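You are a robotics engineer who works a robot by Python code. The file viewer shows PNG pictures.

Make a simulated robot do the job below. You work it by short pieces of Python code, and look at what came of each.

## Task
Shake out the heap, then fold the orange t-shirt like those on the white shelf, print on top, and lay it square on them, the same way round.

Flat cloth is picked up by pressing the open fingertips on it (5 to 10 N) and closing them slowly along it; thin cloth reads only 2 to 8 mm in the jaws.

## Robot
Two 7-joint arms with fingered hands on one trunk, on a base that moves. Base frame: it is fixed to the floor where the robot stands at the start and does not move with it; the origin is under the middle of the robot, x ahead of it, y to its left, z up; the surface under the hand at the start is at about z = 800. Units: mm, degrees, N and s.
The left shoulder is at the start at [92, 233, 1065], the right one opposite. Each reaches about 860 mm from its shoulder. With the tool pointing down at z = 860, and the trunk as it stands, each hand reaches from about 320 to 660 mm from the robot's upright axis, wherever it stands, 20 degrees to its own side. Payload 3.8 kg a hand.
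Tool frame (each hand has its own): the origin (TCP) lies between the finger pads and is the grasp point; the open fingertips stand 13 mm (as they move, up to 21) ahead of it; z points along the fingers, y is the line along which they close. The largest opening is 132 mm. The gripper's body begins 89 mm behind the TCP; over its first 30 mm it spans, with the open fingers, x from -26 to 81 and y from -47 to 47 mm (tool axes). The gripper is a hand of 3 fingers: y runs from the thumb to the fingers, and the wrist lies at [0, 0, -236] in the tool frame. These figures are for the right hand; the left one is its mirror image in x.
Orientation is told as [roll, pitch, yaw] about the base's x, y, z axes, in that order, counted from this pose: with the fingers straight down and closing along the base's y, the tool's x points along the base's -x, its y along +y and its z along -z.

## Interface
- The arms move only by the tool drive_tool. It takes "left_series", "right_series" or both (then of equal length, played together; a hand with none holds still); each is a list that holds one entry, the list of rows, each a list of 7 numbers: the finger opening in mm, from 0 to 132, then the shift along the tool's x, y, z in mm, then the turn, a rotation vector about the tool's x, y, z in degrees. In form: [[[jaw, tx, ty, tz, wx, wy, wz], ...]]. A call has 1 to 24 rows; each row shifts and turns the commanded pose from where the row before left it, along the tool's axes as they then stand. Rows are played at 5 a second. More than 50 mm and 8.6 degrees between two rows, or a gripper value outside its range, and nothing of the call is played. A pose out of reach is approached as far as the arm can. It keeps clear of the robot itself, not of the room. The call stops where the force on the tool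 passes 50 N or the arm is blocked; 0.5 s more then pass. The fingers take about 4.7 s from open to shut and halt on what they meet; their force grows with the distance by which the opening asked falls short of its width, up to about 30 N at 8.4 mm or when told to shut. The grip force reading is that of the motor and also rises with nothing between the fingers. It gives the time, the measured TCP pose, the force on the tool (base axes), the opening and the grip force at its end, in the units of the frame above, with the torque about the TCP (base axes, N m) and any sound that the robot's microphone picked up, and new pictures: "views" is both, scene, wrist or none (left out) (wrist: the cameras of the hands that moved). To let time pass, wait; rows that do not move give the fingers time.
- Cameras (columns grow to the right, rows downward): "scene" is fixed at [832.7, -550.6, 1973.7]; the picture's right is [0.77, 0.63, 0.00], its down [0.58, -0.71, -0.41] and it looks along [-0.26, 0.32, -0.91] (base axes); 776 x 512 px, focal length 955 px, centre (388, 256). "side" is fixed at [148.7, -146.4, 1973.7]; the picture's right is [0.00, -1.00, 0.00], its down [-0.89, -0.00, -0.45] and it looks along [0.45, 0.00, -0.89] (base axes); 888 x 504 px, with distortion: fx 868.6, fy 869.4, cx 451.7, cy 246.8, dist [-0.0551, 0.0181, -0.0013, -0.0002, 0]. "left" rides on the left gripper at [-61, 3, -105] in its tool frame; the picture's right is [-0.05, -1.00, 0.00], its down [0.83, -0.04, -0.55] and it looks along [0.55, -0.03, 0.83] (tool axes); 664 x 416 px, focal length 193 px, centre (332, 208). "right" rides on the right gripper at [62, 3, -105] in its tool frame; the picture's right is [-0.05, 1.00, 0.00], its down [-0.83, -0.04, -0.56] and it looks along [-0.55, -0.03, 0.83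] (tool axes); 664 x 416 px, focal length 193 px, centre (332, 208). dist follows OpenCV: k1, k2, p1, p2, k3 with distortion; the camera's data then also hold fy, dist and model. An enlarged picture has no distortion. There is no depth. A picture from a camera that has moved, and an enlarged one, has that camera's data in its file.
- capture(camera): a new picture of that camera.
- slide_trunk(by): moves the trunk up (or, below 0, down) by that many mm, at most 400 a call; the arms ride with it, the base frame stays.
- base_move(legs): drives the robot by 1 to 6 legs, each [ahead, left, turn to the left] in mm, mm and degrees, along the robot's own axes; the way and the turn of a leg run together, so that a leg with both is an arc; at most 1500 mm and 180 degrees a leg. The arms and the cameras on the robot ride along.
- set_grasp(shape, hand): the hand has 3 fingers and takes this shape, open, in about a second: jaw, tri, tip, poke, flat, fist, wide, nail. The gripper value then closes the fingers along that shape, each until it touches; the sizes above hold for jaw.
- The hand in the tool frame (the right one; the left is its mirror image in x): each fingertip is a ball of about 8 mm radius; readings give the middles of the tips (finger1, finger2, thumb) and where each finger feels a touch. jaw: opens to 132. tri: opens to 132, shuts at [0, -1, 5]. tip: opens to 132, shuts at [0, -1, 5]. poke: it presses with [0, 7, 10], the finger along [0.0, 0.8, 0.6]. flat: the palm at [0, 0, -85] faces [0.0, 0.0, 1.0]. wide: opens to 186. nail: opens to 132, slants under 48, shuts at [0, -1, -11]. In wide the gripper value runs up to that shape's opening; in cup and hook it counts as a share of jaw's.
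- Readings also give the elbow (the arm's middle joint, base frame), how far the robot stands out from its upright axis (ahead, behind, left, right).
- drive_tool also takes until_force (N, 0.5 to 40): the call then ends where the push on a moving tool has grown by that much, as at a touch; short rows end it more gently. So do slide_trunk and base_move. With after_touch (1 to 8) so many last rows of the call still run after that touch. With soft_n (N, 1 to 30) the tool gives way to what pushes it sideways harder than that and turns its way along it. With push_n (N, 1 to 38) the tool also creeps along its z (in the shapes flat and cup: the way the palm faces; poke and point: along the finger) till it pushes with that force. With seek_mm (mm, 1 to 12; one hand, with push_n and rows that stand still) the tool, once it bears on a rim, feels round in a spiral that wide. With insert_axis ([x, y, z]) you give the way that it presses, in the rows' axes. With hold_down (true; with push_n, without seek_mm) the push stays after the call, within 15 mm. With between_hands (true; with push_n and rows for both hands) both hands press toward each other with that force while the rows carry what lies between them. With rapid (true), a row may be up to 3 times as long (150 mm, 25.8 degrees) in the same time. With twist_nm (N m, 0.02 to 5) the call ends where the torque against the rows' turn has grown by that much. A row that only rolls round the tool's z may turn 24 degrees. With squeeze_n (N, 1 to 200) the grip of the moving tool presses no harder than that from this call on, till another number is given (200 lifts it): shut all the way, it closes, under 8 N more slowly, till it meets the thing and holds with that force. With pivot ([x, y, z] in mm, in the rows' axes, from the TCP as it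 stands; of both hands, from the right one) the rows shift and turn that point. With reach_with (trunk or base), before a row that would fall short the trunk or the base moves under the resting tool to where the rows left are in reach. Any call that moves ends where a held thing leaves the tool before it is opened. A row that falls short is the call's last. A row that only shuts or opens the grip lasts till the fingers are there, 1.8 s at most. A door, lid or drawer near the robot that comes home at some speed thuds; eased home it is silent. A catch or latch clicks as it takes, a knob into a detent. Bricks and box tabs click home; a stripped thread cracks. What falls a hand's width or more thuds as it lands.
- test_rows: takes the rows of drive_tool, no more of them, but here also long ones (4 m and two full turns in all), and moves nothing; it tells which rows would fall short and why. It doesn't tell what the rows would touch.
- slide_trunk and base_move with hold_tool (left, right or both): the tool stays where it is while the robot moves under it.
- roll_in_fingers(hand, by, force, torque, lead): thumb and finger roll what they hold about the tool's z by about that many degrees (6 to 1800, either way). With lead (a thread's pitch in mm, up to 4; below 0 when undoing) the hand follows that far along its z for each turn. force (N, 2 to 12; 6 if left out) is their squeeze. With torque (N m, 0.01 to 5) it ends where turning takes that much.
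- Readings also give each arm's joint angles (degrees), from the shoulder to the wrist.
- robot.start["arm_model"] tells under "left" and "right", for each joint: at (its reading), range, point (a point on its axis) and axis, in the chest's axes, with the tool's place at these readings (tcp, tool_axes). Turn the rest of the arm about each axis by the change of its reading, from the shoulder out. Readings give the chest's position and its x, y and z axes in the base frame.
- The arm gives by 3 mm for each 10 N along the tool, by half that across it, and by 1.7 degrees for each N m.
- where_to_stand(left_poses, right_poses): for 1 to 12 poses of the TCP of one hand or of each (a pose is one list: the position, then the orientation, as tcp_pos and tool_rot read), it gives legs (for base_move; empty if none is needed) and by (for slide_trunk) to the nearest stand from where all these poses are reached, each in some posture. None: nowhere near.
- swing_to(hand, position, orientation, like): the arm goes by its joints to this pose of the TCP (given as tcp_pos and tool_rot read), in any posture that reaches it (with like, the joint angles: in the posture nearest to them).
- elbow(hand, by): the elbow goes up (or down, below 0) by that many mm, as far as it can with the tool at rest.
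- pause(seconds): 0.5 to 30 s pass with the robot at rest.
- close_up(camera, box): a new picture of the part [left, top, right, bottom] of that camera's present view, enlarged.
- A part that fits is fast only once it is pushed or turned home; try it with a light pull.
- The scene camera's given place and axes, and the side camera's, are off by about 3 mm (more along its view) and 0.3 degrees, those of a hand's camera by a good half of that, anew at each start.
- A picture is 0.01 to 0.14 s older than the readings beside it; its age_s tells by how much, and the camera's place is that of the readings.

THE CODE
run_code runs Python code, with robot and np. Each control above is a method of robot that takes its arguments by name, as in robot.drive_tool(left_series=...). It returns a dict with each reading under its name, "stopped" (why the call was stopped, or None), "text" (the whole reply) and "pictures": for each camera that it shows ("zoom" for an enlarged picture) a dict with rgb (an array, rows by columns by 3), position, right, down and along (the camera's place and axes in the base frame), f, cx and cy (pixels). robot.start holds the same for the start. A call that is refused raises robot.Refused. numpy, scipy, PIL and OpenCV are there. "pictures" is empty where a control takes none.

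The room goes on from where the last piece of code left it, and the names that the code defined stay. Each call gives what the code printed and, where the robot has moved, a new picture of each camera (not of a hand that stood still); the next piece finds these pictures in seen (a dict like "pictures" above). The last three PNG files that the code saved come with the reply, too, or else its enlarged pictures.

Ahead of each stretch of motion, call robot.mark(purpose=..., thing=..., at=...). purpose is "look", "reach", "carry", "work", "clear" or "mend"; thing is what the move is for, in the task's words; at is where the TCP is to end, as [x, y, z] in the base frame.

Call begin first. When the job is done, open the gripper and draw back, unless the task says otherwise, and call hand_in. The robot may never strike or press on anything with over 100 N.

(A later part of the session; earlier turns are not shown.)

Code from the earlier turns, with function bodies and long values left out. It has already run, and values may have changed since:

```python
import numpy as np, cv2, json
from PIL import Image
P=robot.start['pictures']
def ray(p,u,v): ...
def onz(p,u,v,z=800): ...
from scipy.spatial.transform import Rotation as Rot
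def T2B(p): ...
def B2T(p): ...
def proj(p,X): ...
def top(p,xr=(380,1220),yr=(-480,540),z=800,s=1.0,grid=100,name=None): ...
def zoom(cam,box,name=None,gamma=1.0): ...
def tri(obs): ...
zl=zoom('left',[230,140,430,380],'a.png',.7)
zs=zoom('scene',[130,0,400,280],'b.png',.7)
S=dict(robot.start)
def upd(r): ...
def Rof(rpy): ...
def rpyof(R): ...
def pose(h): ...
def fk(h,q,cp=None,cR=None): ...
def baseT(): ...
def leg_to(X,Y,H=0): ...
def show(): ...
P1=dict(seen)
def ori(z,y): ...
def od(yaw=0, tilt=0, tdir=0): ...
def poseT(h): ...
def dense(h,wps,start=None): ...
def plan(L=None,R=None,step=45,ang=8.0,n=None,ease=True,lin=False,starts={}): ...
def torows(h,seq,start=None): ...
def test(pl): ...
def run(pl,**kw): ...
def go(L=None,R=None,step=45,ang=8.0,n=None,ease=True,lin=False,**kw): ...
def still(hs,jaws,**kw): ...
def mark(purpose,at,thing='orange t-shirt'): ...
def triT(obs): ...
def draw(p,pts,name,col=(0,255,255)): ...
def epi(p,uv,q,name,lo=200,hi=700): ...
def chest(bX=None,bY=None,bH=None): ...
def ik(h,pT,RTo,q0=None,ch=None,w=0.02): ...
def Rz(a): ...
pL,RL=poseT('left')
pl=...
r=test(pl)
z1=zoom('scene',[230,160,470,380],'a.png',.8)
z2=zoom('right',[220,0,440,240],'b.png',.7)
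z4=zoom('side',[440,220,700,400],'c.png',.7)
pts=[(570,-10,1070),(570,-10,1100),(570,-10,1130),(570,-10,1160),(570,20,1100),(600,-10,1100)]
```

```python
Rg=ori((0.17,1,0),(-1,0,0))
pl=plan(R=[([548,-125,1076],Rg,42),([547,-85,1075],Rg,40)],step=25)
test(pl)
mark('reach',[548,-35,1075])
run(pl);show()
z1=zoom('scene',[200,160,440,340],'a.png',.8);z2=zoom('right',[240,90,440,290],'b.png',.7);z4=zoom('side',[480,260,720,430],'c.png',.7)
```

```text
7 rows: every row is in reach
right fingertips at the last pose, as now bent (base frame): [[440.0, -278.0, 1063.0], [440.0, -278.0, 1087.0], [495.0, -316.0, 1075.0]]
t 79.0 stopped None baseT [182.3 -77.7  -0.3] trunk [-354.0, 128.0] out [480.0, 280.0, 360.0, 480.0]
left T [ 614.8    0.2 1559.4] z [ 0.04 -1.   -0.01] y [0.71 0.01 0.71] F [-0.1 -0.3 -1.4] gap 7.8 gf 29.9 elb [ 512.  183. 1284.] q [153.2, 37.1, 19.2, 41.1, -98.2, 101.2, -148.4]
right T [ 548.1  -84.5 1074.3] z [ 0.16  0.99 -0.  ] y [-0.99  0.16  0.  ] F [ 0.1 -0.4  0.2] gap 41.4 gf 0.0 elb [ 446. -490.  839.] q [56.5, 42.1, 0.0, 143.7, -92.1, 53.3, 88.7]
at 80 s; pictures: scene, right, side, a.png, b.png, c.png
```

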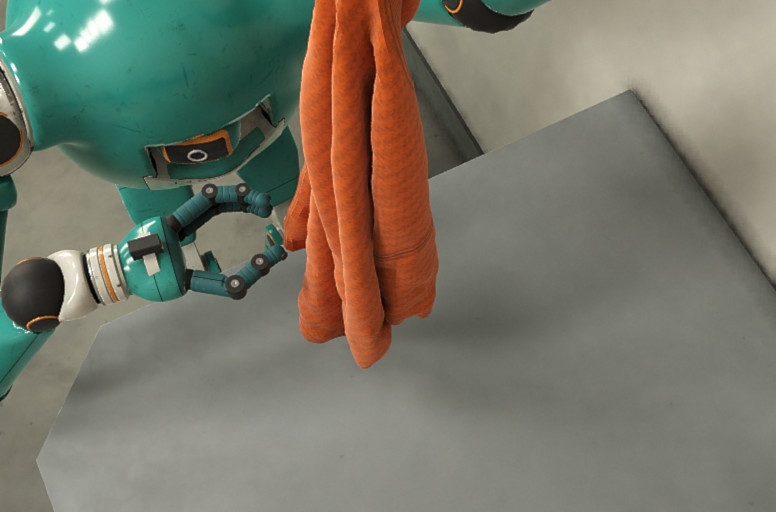

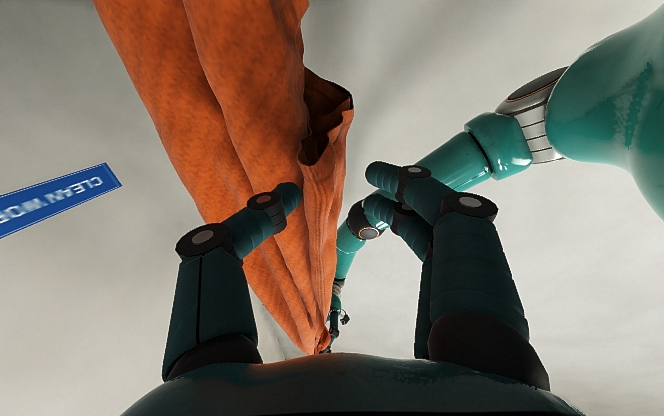

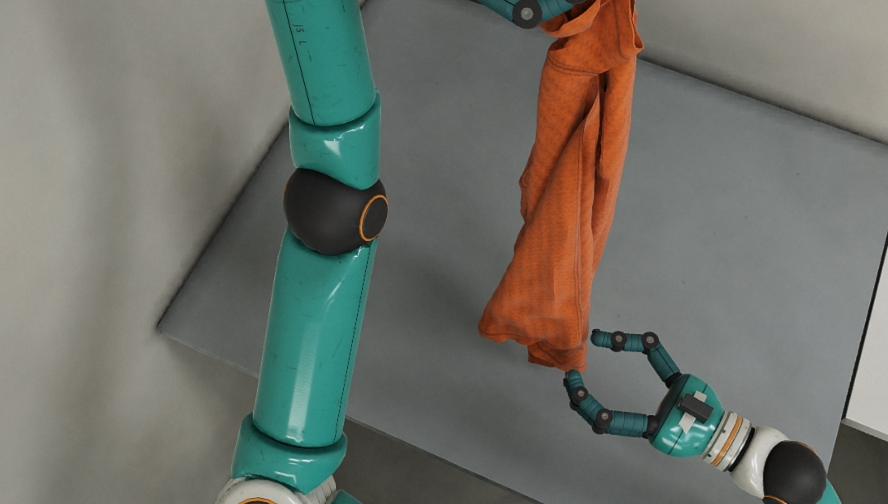

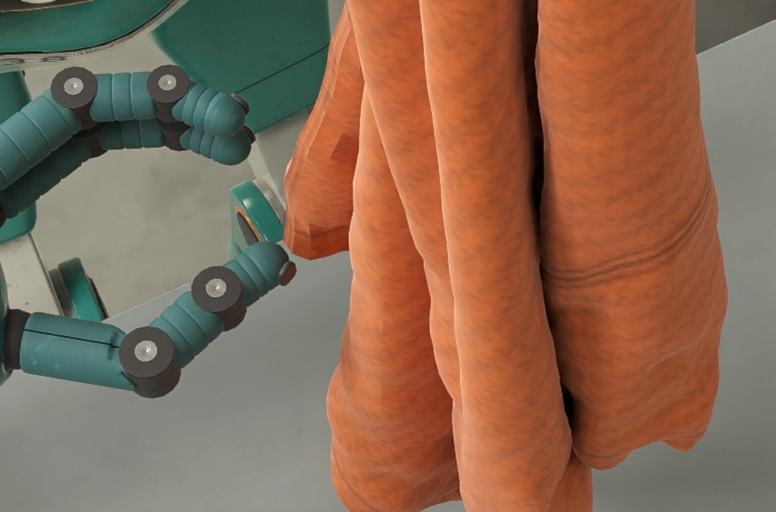

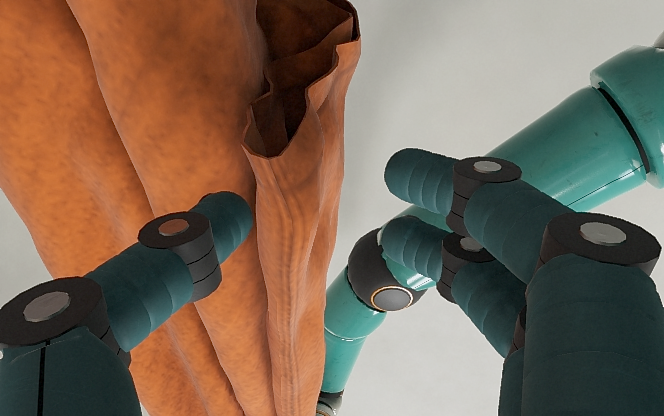

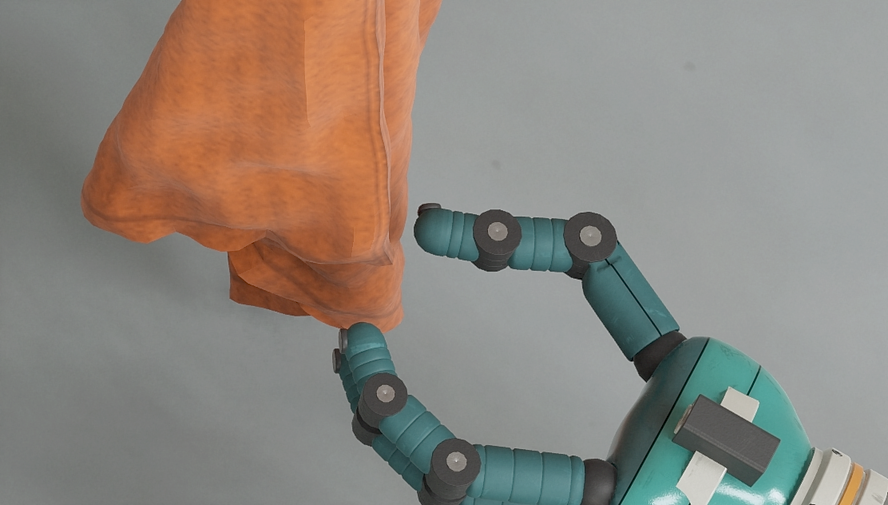

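```python
for z_ in [(0.17,1,0),(0.05,1,0),(-0.05,1,0),(0,1,-.15)]:
    q,e1,e2,el=ik('right',(550,-35,1075),ori(z_,(-1,0,0)));print(z_,q.round(),round(e1,1),round(e2,1),el.round(),'chamfer dist',round((131-el[0]-el[1])/1.414))
print(triT([(z1,292,255),(z2,268,158),(z4,392,264)]))
print('thumb',triT([(z1,270,262),(z2,232,215),(z4,432,232)]), B2T(pose('right')[0]+pose('right')[1]@np.array(S['right_fingertips'][2])))
```

```text
(0.17, 1, 0) [  63.   33.   -9.  143. -107.   57.   95.] 0.1 0.0 [ 476. -433.  828.] chamfer dist 62
(0.05, 1, 0) [ 64.  35.  -9. 138. -94.  54.  85.] 0.0 0.0 [ 480. -444.  838.] chamfer dist 67
(-0.05, 1, 0) [ 65.  34.  -8. 133. -85.  57.  77.] 0.0 0.0 [ 484. -436.  838.] chamfer dist 59
(0, 1, -0.15) [ 71.  39. -10. 134. -88.  61.  87.] 0.0 0.0 [ 508. -450.  876.] chamfer dist 52
(array([ 563.,  -71., 1058.]), array([0.7, 1.6, 2.1]))
thumb (array([ 573.,  -81., 1075.]), array([2.5, 2.7, 1.7])) [ 576.81  -85.23 1074.67]
at 80 s; pictures: none, as the robot has not moved
```

```python
r=upd(robot.elbow(hand='right',by=160));show()
if B2T(S['right_elbow'])[2]>920:
    Rg=ori((0.0,1,-0.05),(-1,0,0))
    go(R=[([551,-36,1076],Rg,40)],step=12,ang=3);show()
z1=zoom('scene',[200,160,440,340],'a.png',.8);z2=zoom('right',[240,90,440,290],'b.png',.7);z4=zoom('side',[480,260,720,430],'c.png',.7)
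```

```text
t 80.2 stopped None baseT [182.3 -77.7  -0.3] trunk [-354.0, 128.0] out [480.0, 280.0, 360.0, 480.0]
left T [ 614.8    0.4 1559.9] z [ 0.04 -1.   -0.01] y [0.71 0.01 0.71] F [-0.  -0.2 -1.1] gap 7.8 gf 30.4 elb [ 512.  183. 1284.] q [153.2, 37.1, 19.2, 41.2, -98.2, 101.2, -148.4]
right T [ 547.9  -84.6 1074.3] z [ 0.16  0.99 -0.  ] y [-0.99  0.16  0.  ] F [ 0.1 -0.4  0.1] gap 41.4 gf 0.0 elb [ 446. -490.  839.] q [56.5, 42.2, 0.0, 143.7, -92.0, 53.2, 88.6]
at 80 s; pictures: scene, side, a.png, b.png, c.png
```

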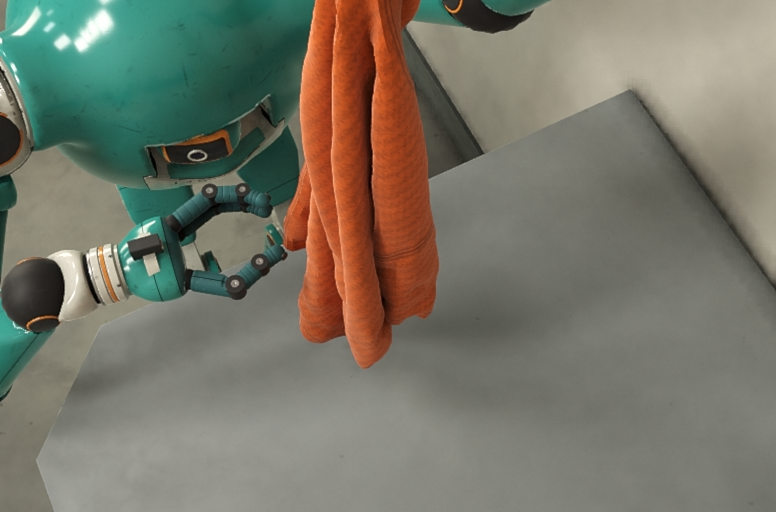

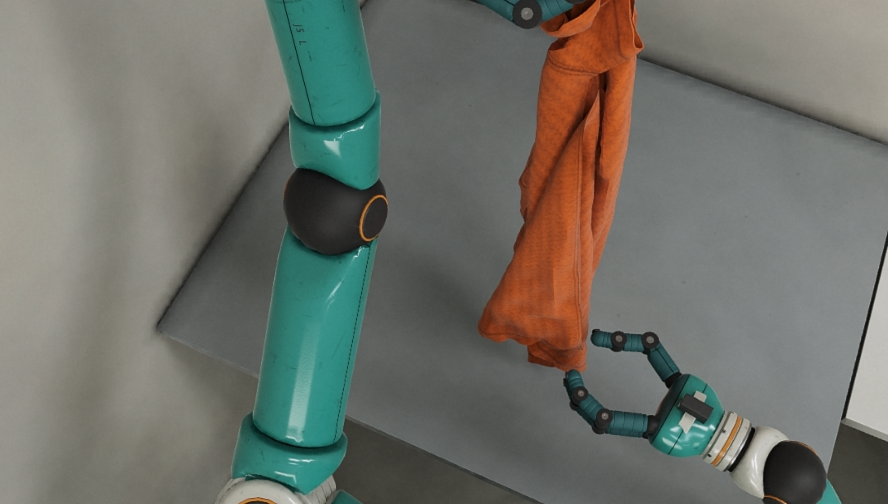

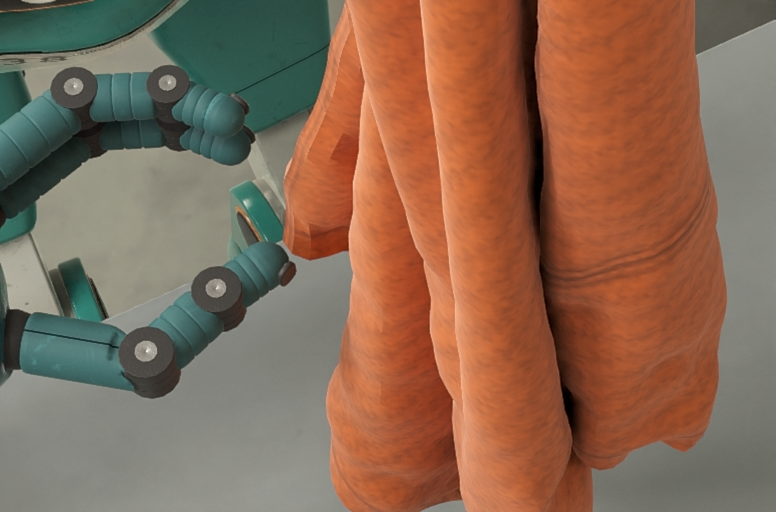

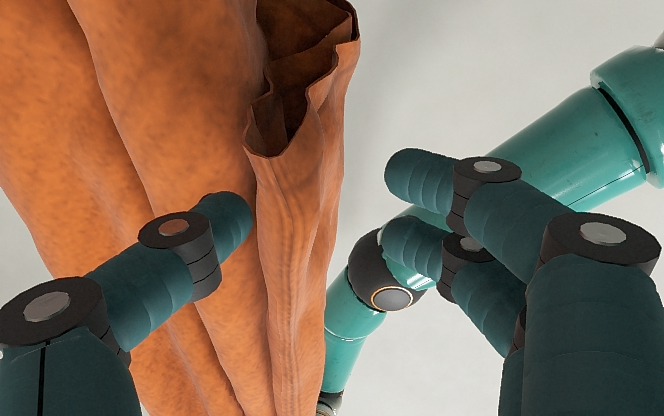

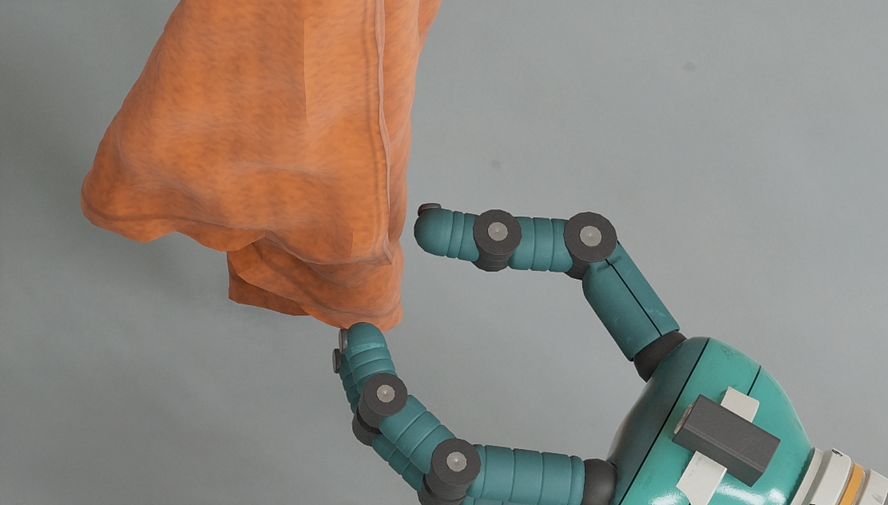

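```python
Rg1=ori((0.05,1,-.25),(-1,0,0));Rg=ori((0.0,1,-.33),(-1,0,0))
q=None
for p,R_ in [((549,-78,1077),Rg1),((551,-36,1074),Rg)]:
    q,e1,e2,el=ik('right',p,R_,q);print(q.round(),round(e1,1),el.round(),'chamfer dist',round((131-el[0]-el[1])/1.414))
go(R=[([549,-78,1077],Rg1,40),([551,-36,1074],Rg,40)],step=11,ang=4);show()
z1=zoom('scene',[200,160,440,340],'a.png',.8);z2=zoom('right',[240,90,440,290],'b.png',.7);z4=zoom('side',[480,260,720,430],'c.png',.7)
```

```text
[ 71.  48.  -3. 136. -82.  65.  89.] 0.0 [ 498. -491.  902.] chamfer dist 88
[ 80.  44. -13. 132. -86.  67.  92.] 0.0 [ 532. -457.  923.] chamfer dist 39
t 82.4 stopped None baseT [182.3 -77.7  -0.3] trunk [-354.0, 128.0] out [480.0, 280.0, 360.0, 460.0]
left T [ 614.8    0.4 1559.8] z [ 0.04 -1.   -0.01] y [0.71 0.01 0.71] F [ 0.1 -0.3 -0.9] gap 7.8 gf 30.6 elb [ 512.  183. 1284.] q [153.2, 37.1, 19.2, 41.1, -98.2, 101.2, -148.4]
right T [ 550.1  -35.9 1074.3] z [ 0.01  0.95 -0.31] y [-1.    0.01 -0.  ] F [ 0.5 -0.1  0.3] gap 41.4 gf 0.1 elb [ 530. -463.  928.] q [79.8, 45.3, -13.5, 133.2, -86.3, 64.9, 93.0]
at 84 s; pictures: scene, right, side, a.png, b.png, c.png
```

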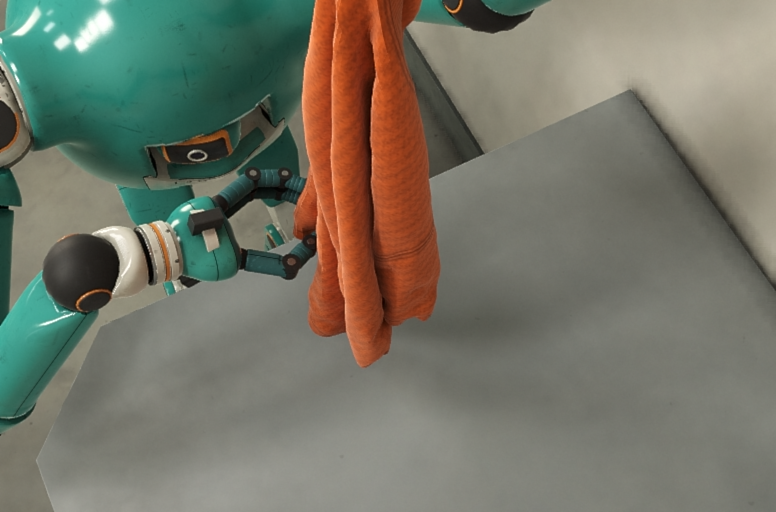

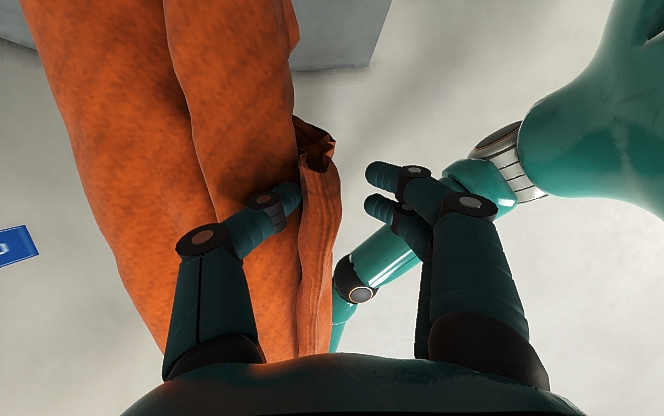

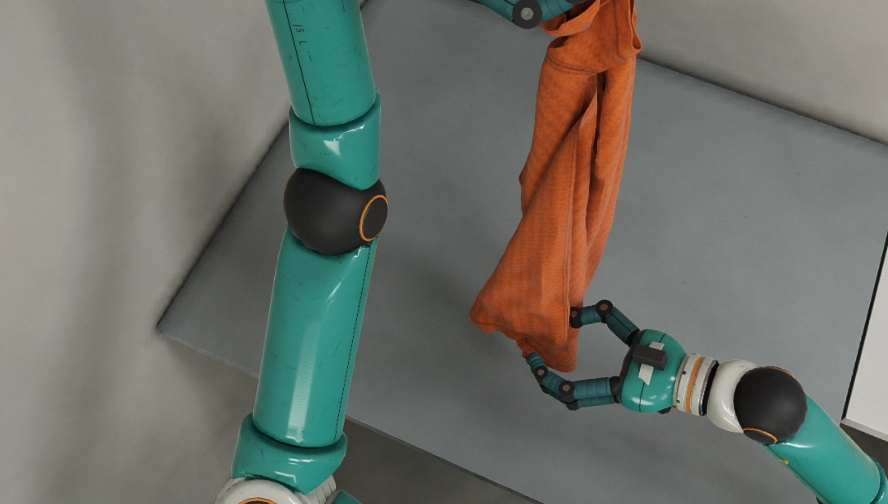

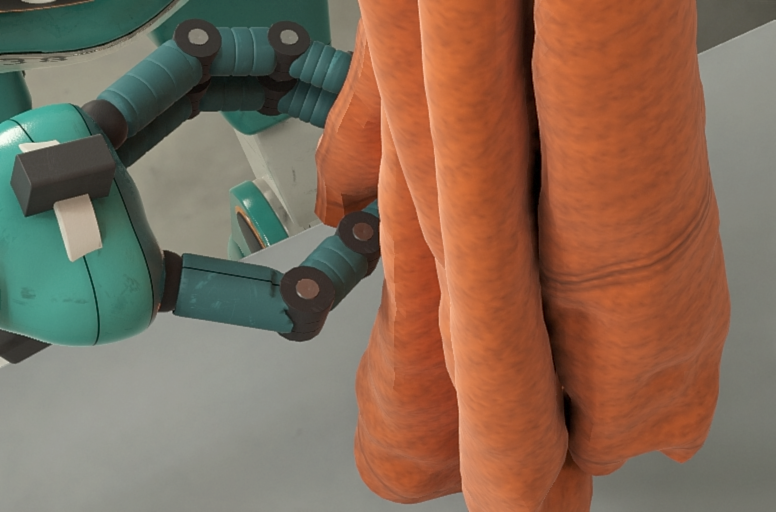

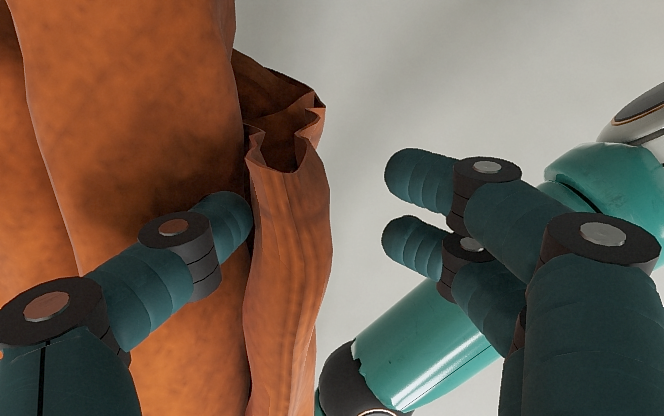

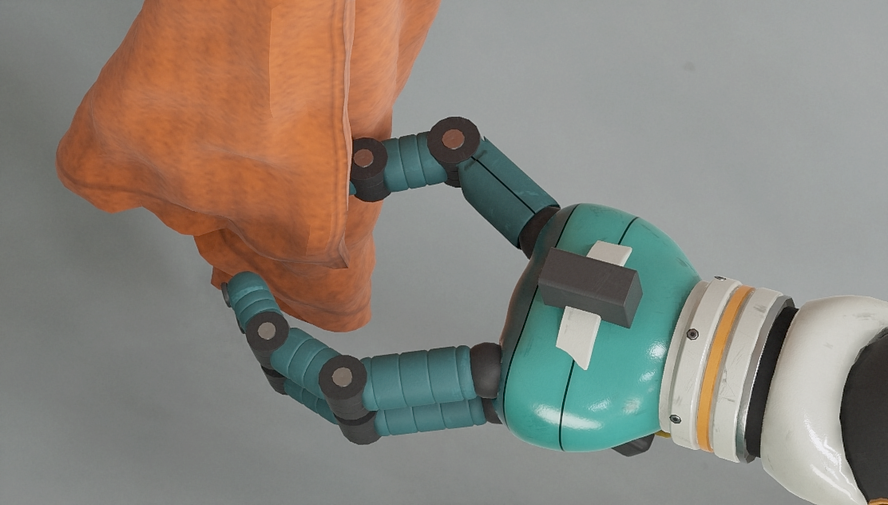

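```python
go(R=[([551,-22,1071],None,30)],n=3)
still(['right'],[16,0,0]);show();print(S['right_fingertips'])
z1=zoom('scene',[200,160,440,340],'a.png',.8);z2=zoom('right',[240,90,440,290],'b.png',.7);z4=zoom('side',[460,260,700,430],'c.png',.7)
```

```text
t 87.7 stopped None baseT [182.3 -77.7  -0.3] trunk [-354.0, 128.0] out [480.0, 280.0, 360.0, 450.0]
left T [ 614.8    0.4 1559.8] z [ 0.04 -1.   -0.01] y [0.71 0.01 0.71] F [-0.2 -0.4 -1.2] gap 7.8 gf 29.7 elb [ 512.  183. 1284.] q [153.2, 37.1, 19.2, 41.2, -98.2, 101.2, -148.4]
right T [ 551.   -22.4 1071.6] z [ 0.01  0.95 -0.31] y [-1.    0.01 -0.  ] F [ 0.4 -0.4  0.2] gap 0.0 gf 30.1 elb [ 536. -454.  928.] q [80.9, 43.8, -15.9, 132.7, -89.0, 64.2, 94.1]
[[11.8, 5.7, 5.5], [-12.7, 4.1, 6.9], [-0.5, -5.4, 5.5]]
at 88 s; pictures: scene, right, side, a.png, b.png, c.png
```

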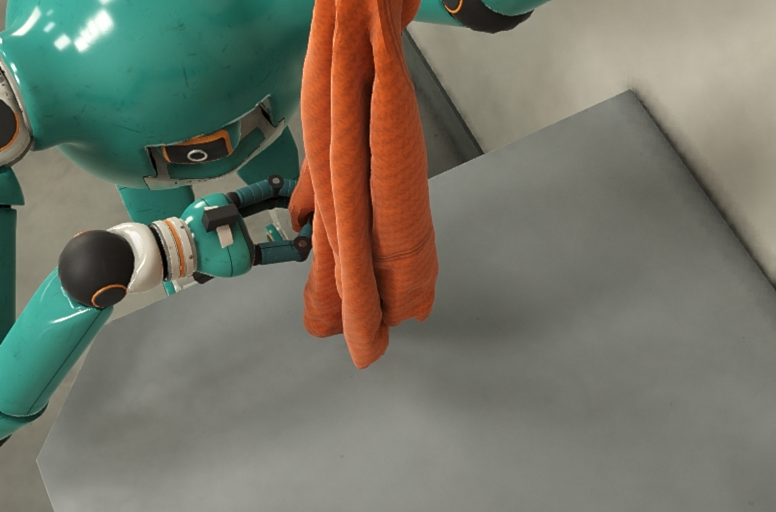

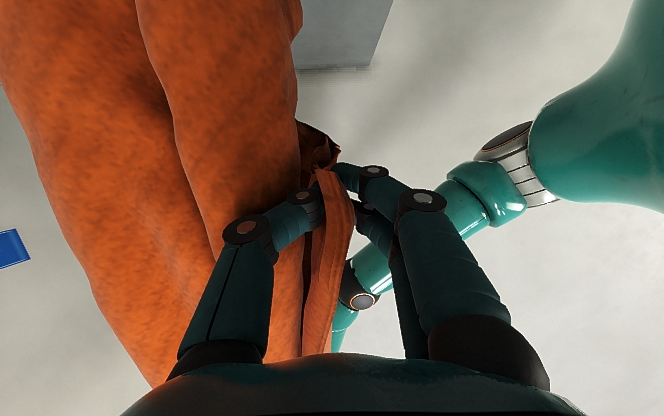

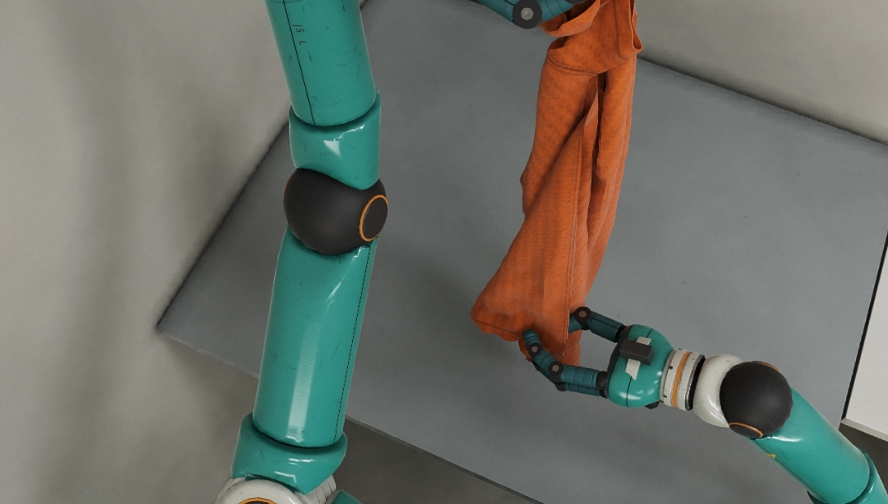

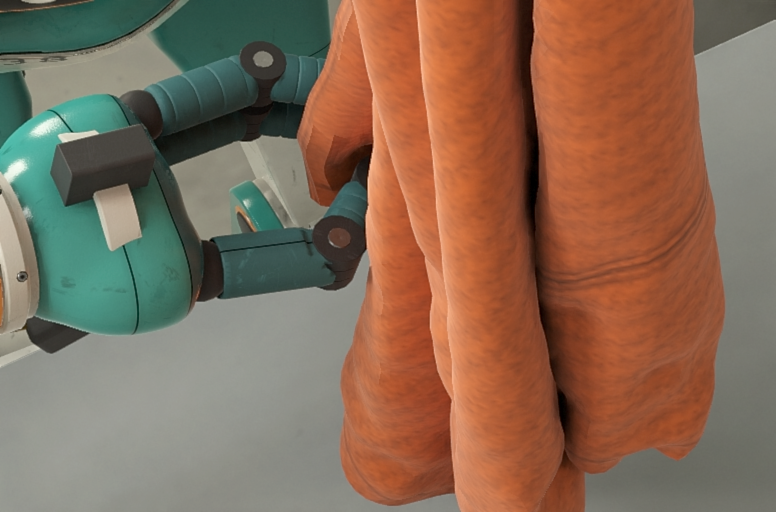

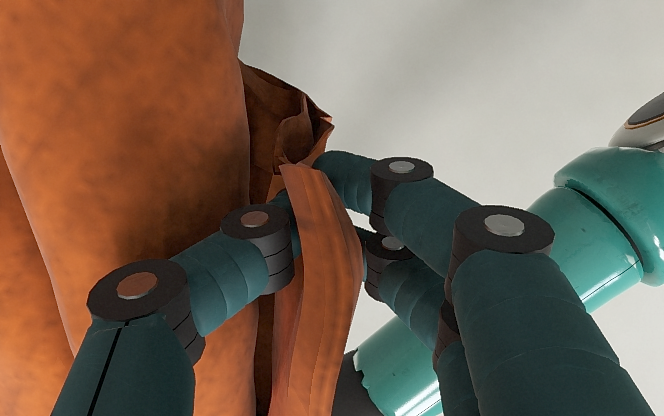

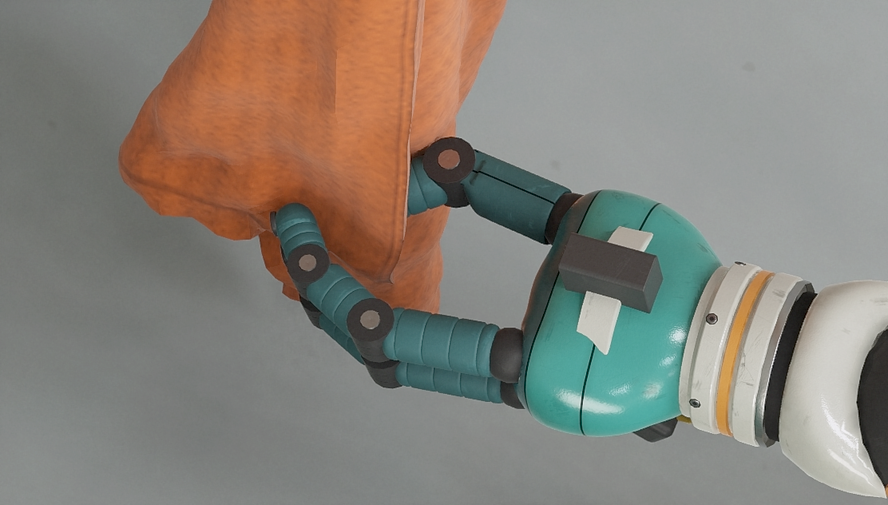

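```python
print('frame foot',B2T(onz(P['left'],517,273,0)).round(),B2T(onz(P1['left'],583,221,0)).round())
pL,RL=poseT('left')
pl=plan(L=[([625,45,1555],Rz(8)@RL,0),([640,95,1545],Rz(20)@RL,0),([655,150,1535],Rz(35)@RL,0)],
        R=[([600,-130,1115],ori((0.1,1,-.35),(-1,0,0)),0),([635,-240,1230],ori((0.3,.9,-.3),(-1,0,0)),0),([655,-310,1535],ori((0.55,.8,-.1),(-1,0,0)),0)],step=35)
print([round(np.linalg.norm(a[0]-b[0])) for a,b in zip(pl['left'],pl['right'])])
r=test(pl)
q=None
for p,R_,j in pl['right'][::3]:
    q,e1,e2,el=ik('right',p,R_,q);print(q.round(),round(e1,1),el.round())
```

```text
frame foot [  -81. -1906.     0.] [  -83. -1915.     0.]
[490, 484, 479, 475, 472, 469, 467, 464, 461, 455, 452, 450, 450, 451, 452, 454, 456, 459, 460]
19 rows: every row is in reach
left fingertips at the last pose, as now bent (base frame): [[656.0, -135.0, 1549.0], [676.0, -132.0, 1535.0], [655.0, -133.0, 1531.0]]
right fingertips at the last pose, as now bent (base frame): [[475.0, -543.0, 1522.0], [477.0, -541.0, 1546.0], [481.0, -552.0, 1535.0]]
[ 80.  45. -13. 132. -86.  65.  92.] 0.0 [ 531. -463.  928.]
[ 77.  54.   0. 125. -73.  72.  83.] 0.0 [ 508. -509.  948.]
[ 79.  63.   9. 116. -66.  77.  80.] 0.0 [ 488. -546.  990.]
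[ 89.  73.   9. 105. -62.  79.  81.] 0.0 [ 477. -565. 1054.]
[107.  77.  -1.  91. -62.  82.  82.] 0.0 [ 473. -559. 1120.]
[131.  75. -14.  73. -68.  86.  83.] 0.0 [ 472. -530. 1195.]
[152.  68. -23.  52. -79.  92.  79.] 0.0 [ 461. -482. 1267.]
at 88 s; pictures: scene, side
```

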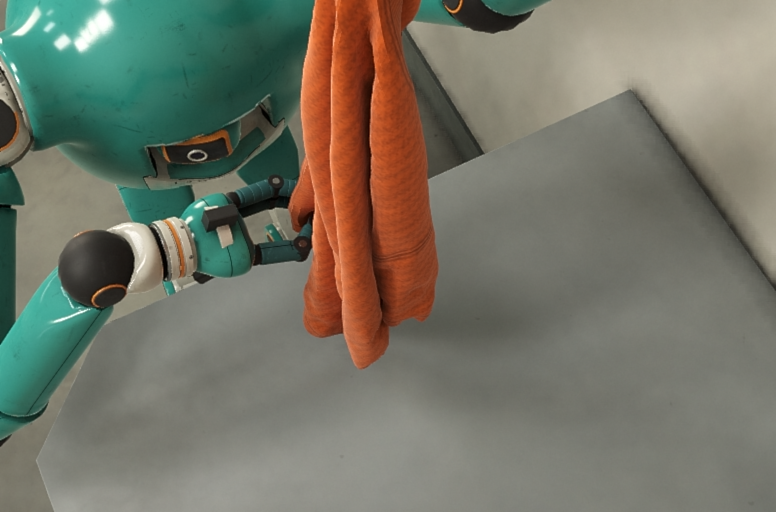

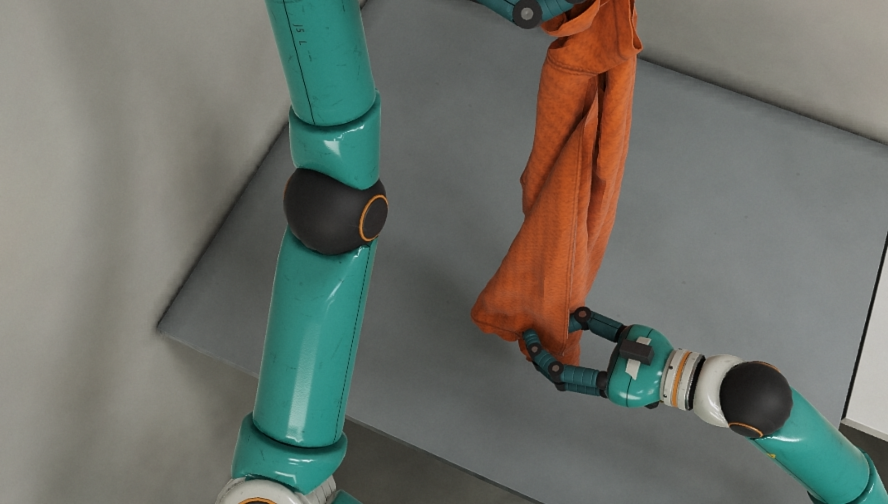

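```python
mark('work',[655,-310,1535])
run(pl);show();print(S['right_fingertips'],S['left_fingertips'])
```

```text
t 92.0 stopped None baseT [182.3 -77.7  -0.3] trunk [-354.0, 128.0] out [500.0, 280.0, 470.0, 480.0]
left T [ 655.4  148.9 1535.2] z [ 0.6  -0.8  -0.02] y [0.57 0.41 0.71] F [ 0.1 -1.5 -0.2] gap 7.8 gf 30.4 elb [ 508.  287. 1244.] q [143.9, 56.8, 6.3, 62.8, -103.1, 99.4, -136.2]
right T [ 656.5 -307.7 1535. ] z [ 0.56  0.82 -0.11] y [-0.83  0.56 -0.07] F [ 0.4  1.1 -0.6] gap 0.0 gf 30.4 elb [ 468. -472. 1268.] q [152.1, 65.4, -18.1, 51.4, -83.0, 93.8, 79.6]
[[11.8, 5.7, 5.5], [-12.7, 4.1, 6.9], [-0.5, -5.4, 5.5]] [[-11.7, 6.7, 3.0], [12.5, 12.8, 5.1], [-0.3, -5.0, 0.4]]
at 92 s; pictures: scene, right, left, side
```

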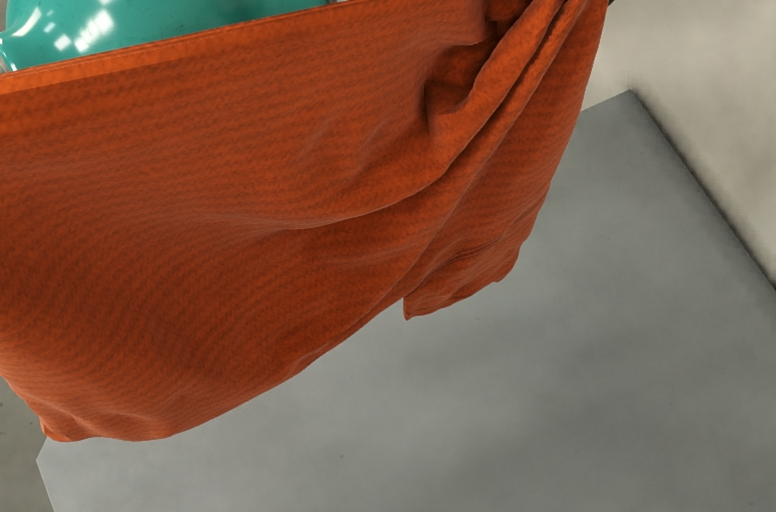

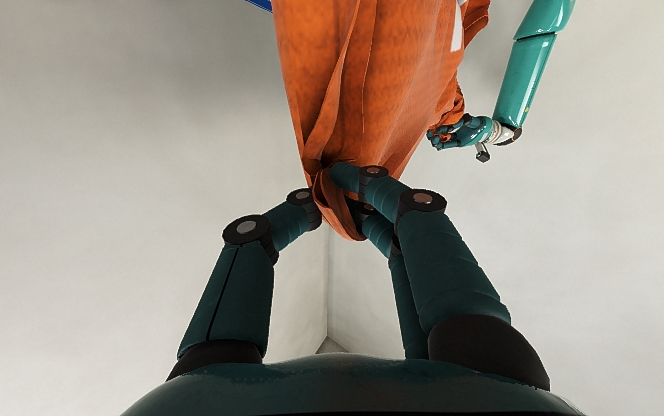

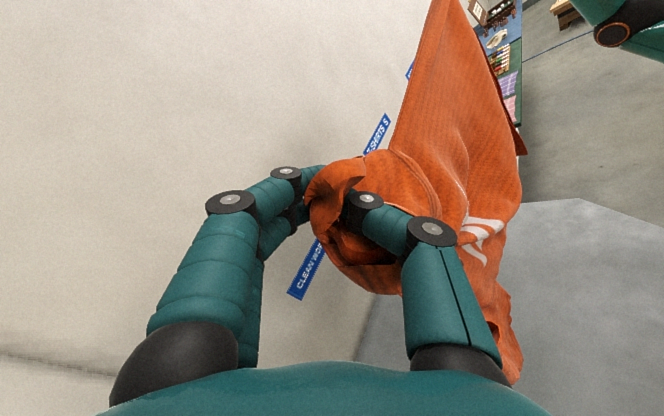

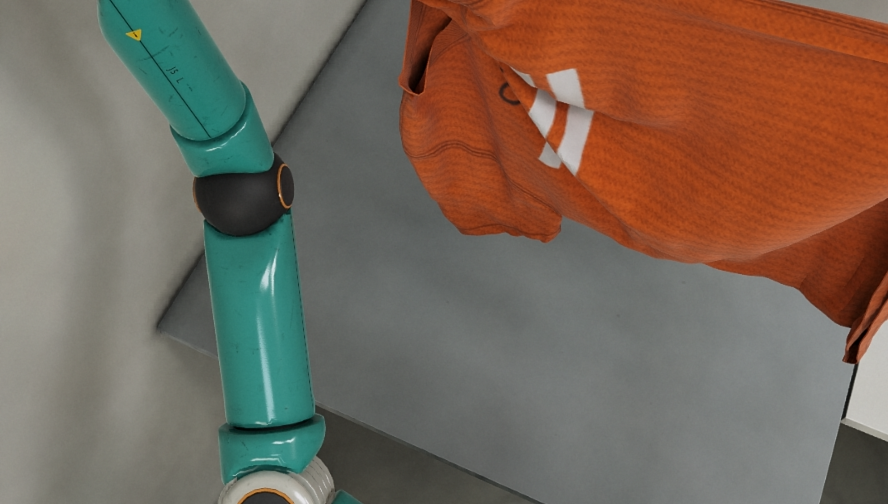

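```python
C={c:robot.capture(camera=c)['pictures'][c] for c in('scene','side','left','right')}
Image.fromarray(np.vstack([np.pad(C['scene']['rgb'],((0,0),(0,112),(0,0))),C['side']['rgb']])).save('a.png')
print('sleeve low',triT([(seen['scene'],408,318),(seen['side'],552,241)]))
print('sleeve out',triT([(seen['scene'],510,275),(seen['side'],462,232)]))
print('B',triT([(seen['scene'],45,435),(seen['side'],848,360)]))
print('underarm',triT([(seen['scene'],403,297),(seen['side'],562,218)]))
```

```text
sleeve low (array([ 683.,   12., 1040.]), array([0.8, 0.8]))
sleeve out (array([674., 135., 996.]), array([8.7, 8.7]))
B (array([ 653., -346., 1092.]), array([8.4, 8.4]))
underarm (array([ 682.,    6., 1104.]), array([1.1, 1.1]))
at 94 s; pictures: a.png
```

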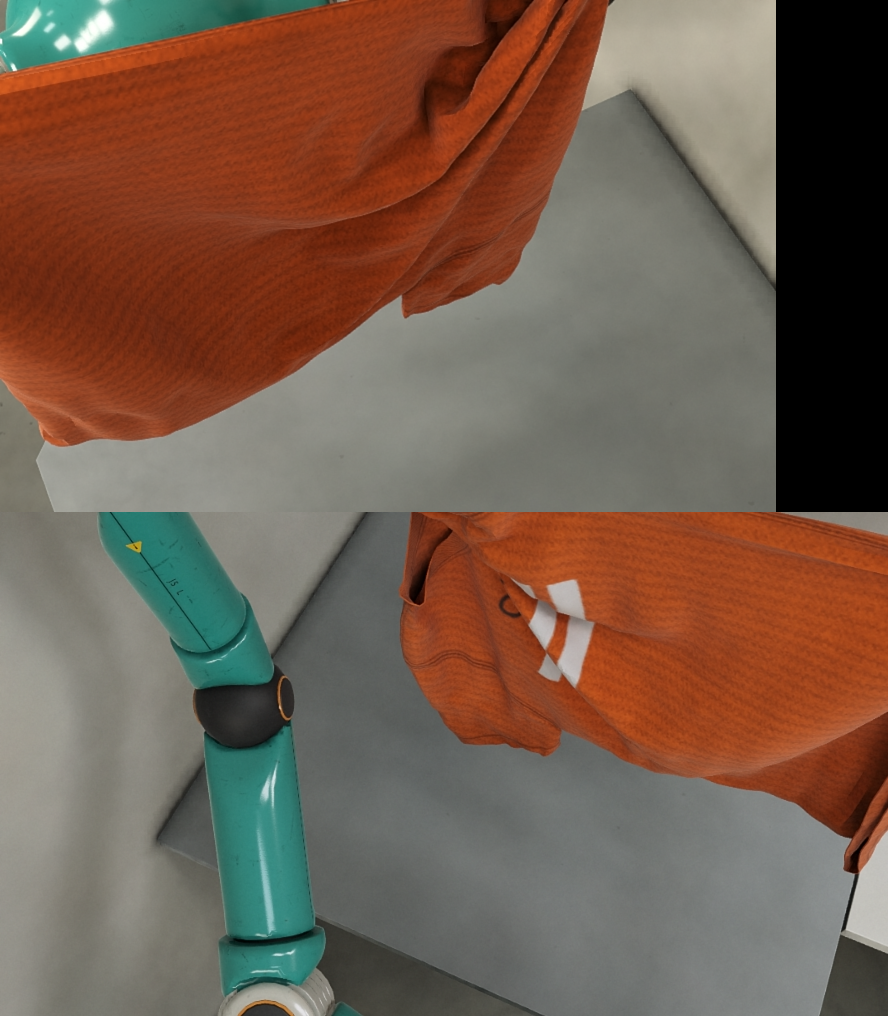

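```python
pL,RL=poseT('left');pR,RR=poseT('right')
def turn_to(R,z):
    z=np.array(z,float);z/=np.linalg.norm(z);a=np.cross(R[:,2],z);s=np.linalg.norm(a)
    if s<1e-9: return R
    return Rot.from_rotvec(a/s*np.arctan2(s,R[:,2]@z)).as_matrix()@R
# shake
seqL=[];seqR=[]
offs=[(30,0,-60),(60,0,-120),(60,0,-120),(110,0,-20),(110,0,-20),(50,0,-125),(50,0,-125),(110,0,-20),(110,0,-20),(50,0,-125),(50,0,-125),(110,0,-20),(110,0,-20),(110,0,-70),(110,0,-90)]
for o in offs:
    seqL.append((pL+o+np.array([0,0,0]),RL,0.));seqR.append((pR+o+np.array([0,8,0]),RR,0.))
shake={'left':seqL,'right':seqR};test(shake)
st={'left':seqL[-1],'right':seqR[-1]}
RL1=turn_to(RL,(.9,-.42,-.05));RR1=turn_to(RR,(.9,.42,-.05))
RL2=turn_to(RL1,(.62,-.55,-.5));RR2=turn_to(RR1,(.62,.55,-.5))
RL3=turn_to(RL2,(.25,-.5,-.83));RR3=turn_to(RR2,(.25,.5,-.83))
lay1=plan(L=[([990,165,1385],RL1,0)],R=[([990,-290,1385],RR1,0)],step=30,starts=st)
st2={h:s[-1] for h,s in lay1.items()}
lay2=plan(L=[([975,165,1335],RL1,0),([740,165,1100],RL2,0),([480,165,845],RL3,0)],R=[([975,-290,1335],RR1,0),([740,-290,1100],RR2,0),([490,-290,840],RR3,0)],step=36,starts=st2)
full={h:lay1[h]+lay2[h] for h in lay1};test(full)
for h in('left','right'):
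    q=None
    for p,R_,j in full[h][::4]+full[h][-1:]:
        q,e1,e2,el=ik(h,p,R_,q);print(h,p.round(),q.round(),round(e1,1),el.round())
```

```text
15 rows: every row is in reach
left fingertips at the last pose, as now bent (base frame): [[756.0, -180.0, 1459.0], [777.0, -177.0, 1446.0], [756.0, -177.0, 1442.0]]
right fingertips at the last pose, as now bent (base frame): [[579.0, -580.0, 1433.0], [580.0, -578.0, 1456.0], [585.0, -590.0, 1445.0]]
31 rows: left hand would fall short: row 16 (row 16: joint 1, 4 at its end (1 is at the shoulder); short by 55.0 mm and 4.0 degrees; the last pose is in reach with the trunk moved by 50.0 mm; with reach_with the robot looks for a place from which the rows are in reach)
right hand would fall short: row 15, 16 (row 15: joint 1, 4 at its end (1 is at the shoulder); short by 13.0 mm and 1.0 degrees; the last pose is in reach with the trunk moved by 100.0 mm; with reach_with the robot looks for a place from which the rows are in reach)
left fingertips at the last pose, as now bent (base frame): [[507.0, -59.0, 850.0], [522.0, -44.0, 838.0], [501.0, -45.0, 844.0]]
right fingertips at the last pose, as now bent (base frame): [[320.0, -464.0, 829.0], [339.0, -457.0, 842.0], [335.0, -471.0, 835.0]]
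left [ 779.  150. 1441.] [ 124.   57.    4.   65.  -97.   85. -147.] 0.0 [ 542.  307. 1162.]
left [ 892.  158. 1411.] [ 125.   56.   -9.   55. -104.   70. -151.] 0.0 [ 547.  294. 1165.]
left [ 990.  165. 1385.] [ 134.   50.  -24.   32. -107.   53. -157.] 0.0 [ 553.  248. 1198.]
left [ 936.  165. 1274.] [ 109.   65.  -24.   72. -102.   56. -137.] 0.0 [ 531.  348. 1102.]
left [ 830.  165. 1178.] [  90.   81.  -18.   97.  -89.   60. -129.] 0.0 [ 458.  422. 1075.]
left [ 723.  165. 1083.] [  59.   85.    9.  116.  -82.   68. -126.] 0.0 [ 394.  458. 1035.]
left [621. 165. 983.] [  33.   77.   30.  133.  -80.   77. -124.] 0.0 [335. 469. 972.]
left [518. 165. 882.] [ -56.   91.   79.  144.  -72.   42. -140.] 2.2 [ 222.  477. 1131.]
left [480. 165. 845.] [ -66.   92.   78.  144.  -71.   39. -147.] 14.6 [ 225.  474. 1145.]
right [ 780. -299. 1441.] [132.  65. -17.  57. -80.  81.  71.] 0.0 [ 513. -484. 1195.]
right [ 892. -294. 1411.] [130.  59. -24.  52. -94.  65.  70.] 0.0 [ 535. -456. 1185.]
right [ 990. -290. 1385.] [ 134.   49.  -31.   36. -105.   50.   69.] 0.0 [ 554. -401. 1197.]
right [ 935. -290. 1274.] [ 112.   65.  -31.   74. -104.   53.   89.] 0.0 [ 533. -499. 1111.]
right [ 830. -290. 1178.] [ 97.  81. -26. 100. -92.  58.  97.] 0.0 [ 464. -573. 1089.]
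right [ 723. -290. 1083.] [ 80. 101. -25. 119. -73.  48.  96.] 0.0 [ 366. -617. 1122.]
right [ 624. -290.  981.] [ 75. 121. -38. 137. -59.  33.  85.] 0.0 [ 283. -609. 1185.]
right [ 526. -290.  878.] [ 30. 147. -24. 144.  18.  17.   2.] 17.1 [ 308. -511. 1297.]
right [ 490. -290.  840.] [ 18. 147. -22. 144.  27.  16. -13.] 28.5 [ 345. -507. 1288.]
at 94 s; pictures: scene, side
```

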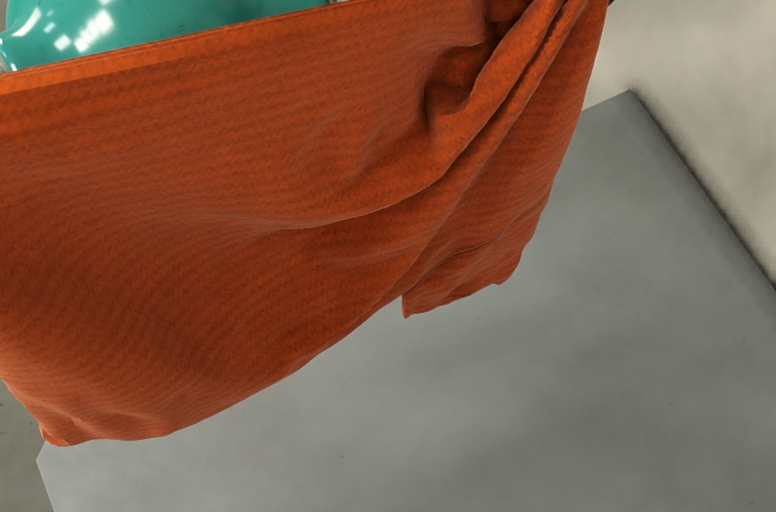

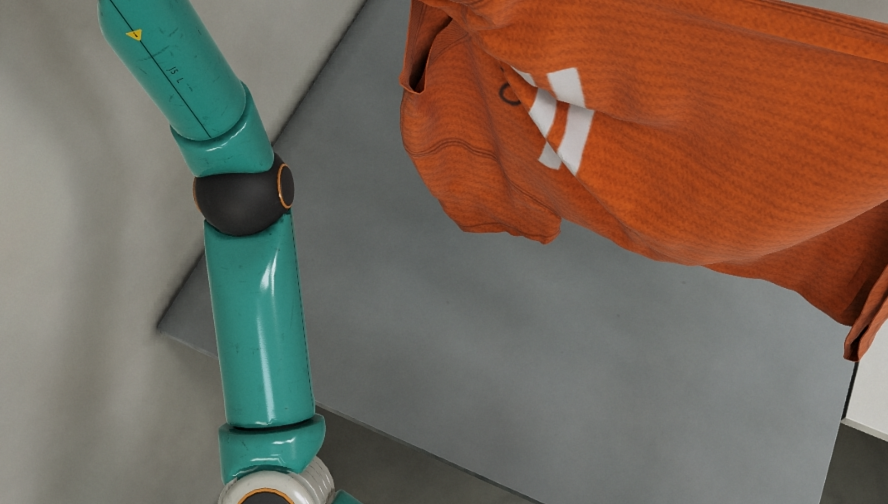

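```python
def ony(p,u,v,y):
    d=ray(p,u,v);o=np.array(p['position']);return o+d*(y-o[1])/d[1]
for y in (15,25,35): print('left knee hub',ony(zs,427,250,y).round())
for y in (-135,-145,-155): print('right knee hub',ony(zs,288,378,y).round())
for zz_ in (330,380,430): print('knee front from left cam',onz(zl,290,76,zz_).round(),onz(zl,375,80,zz_).round())
z1=zoom('left',[440,0,664,300],'a.png',.7)
```

```text
left knee hub [138.  15. 528.]
left knee hub [126.  25. 503.]
left knee hub [114.  35. 477.]
right knee hub [  66. -135.  396.]
right knee hub [  85. -145.  434.]
right knee hub [ 103. -155.  472.]
knee front from left cam [107. 117. 330.] [ 107. -102.  330.]
knee front from left cam [133. 111. 380.] [133. -94. 380.]
knee front from left cam [158. 105. 430.] [158. -86. 430.]
at 94 s; pictures: a.png
```

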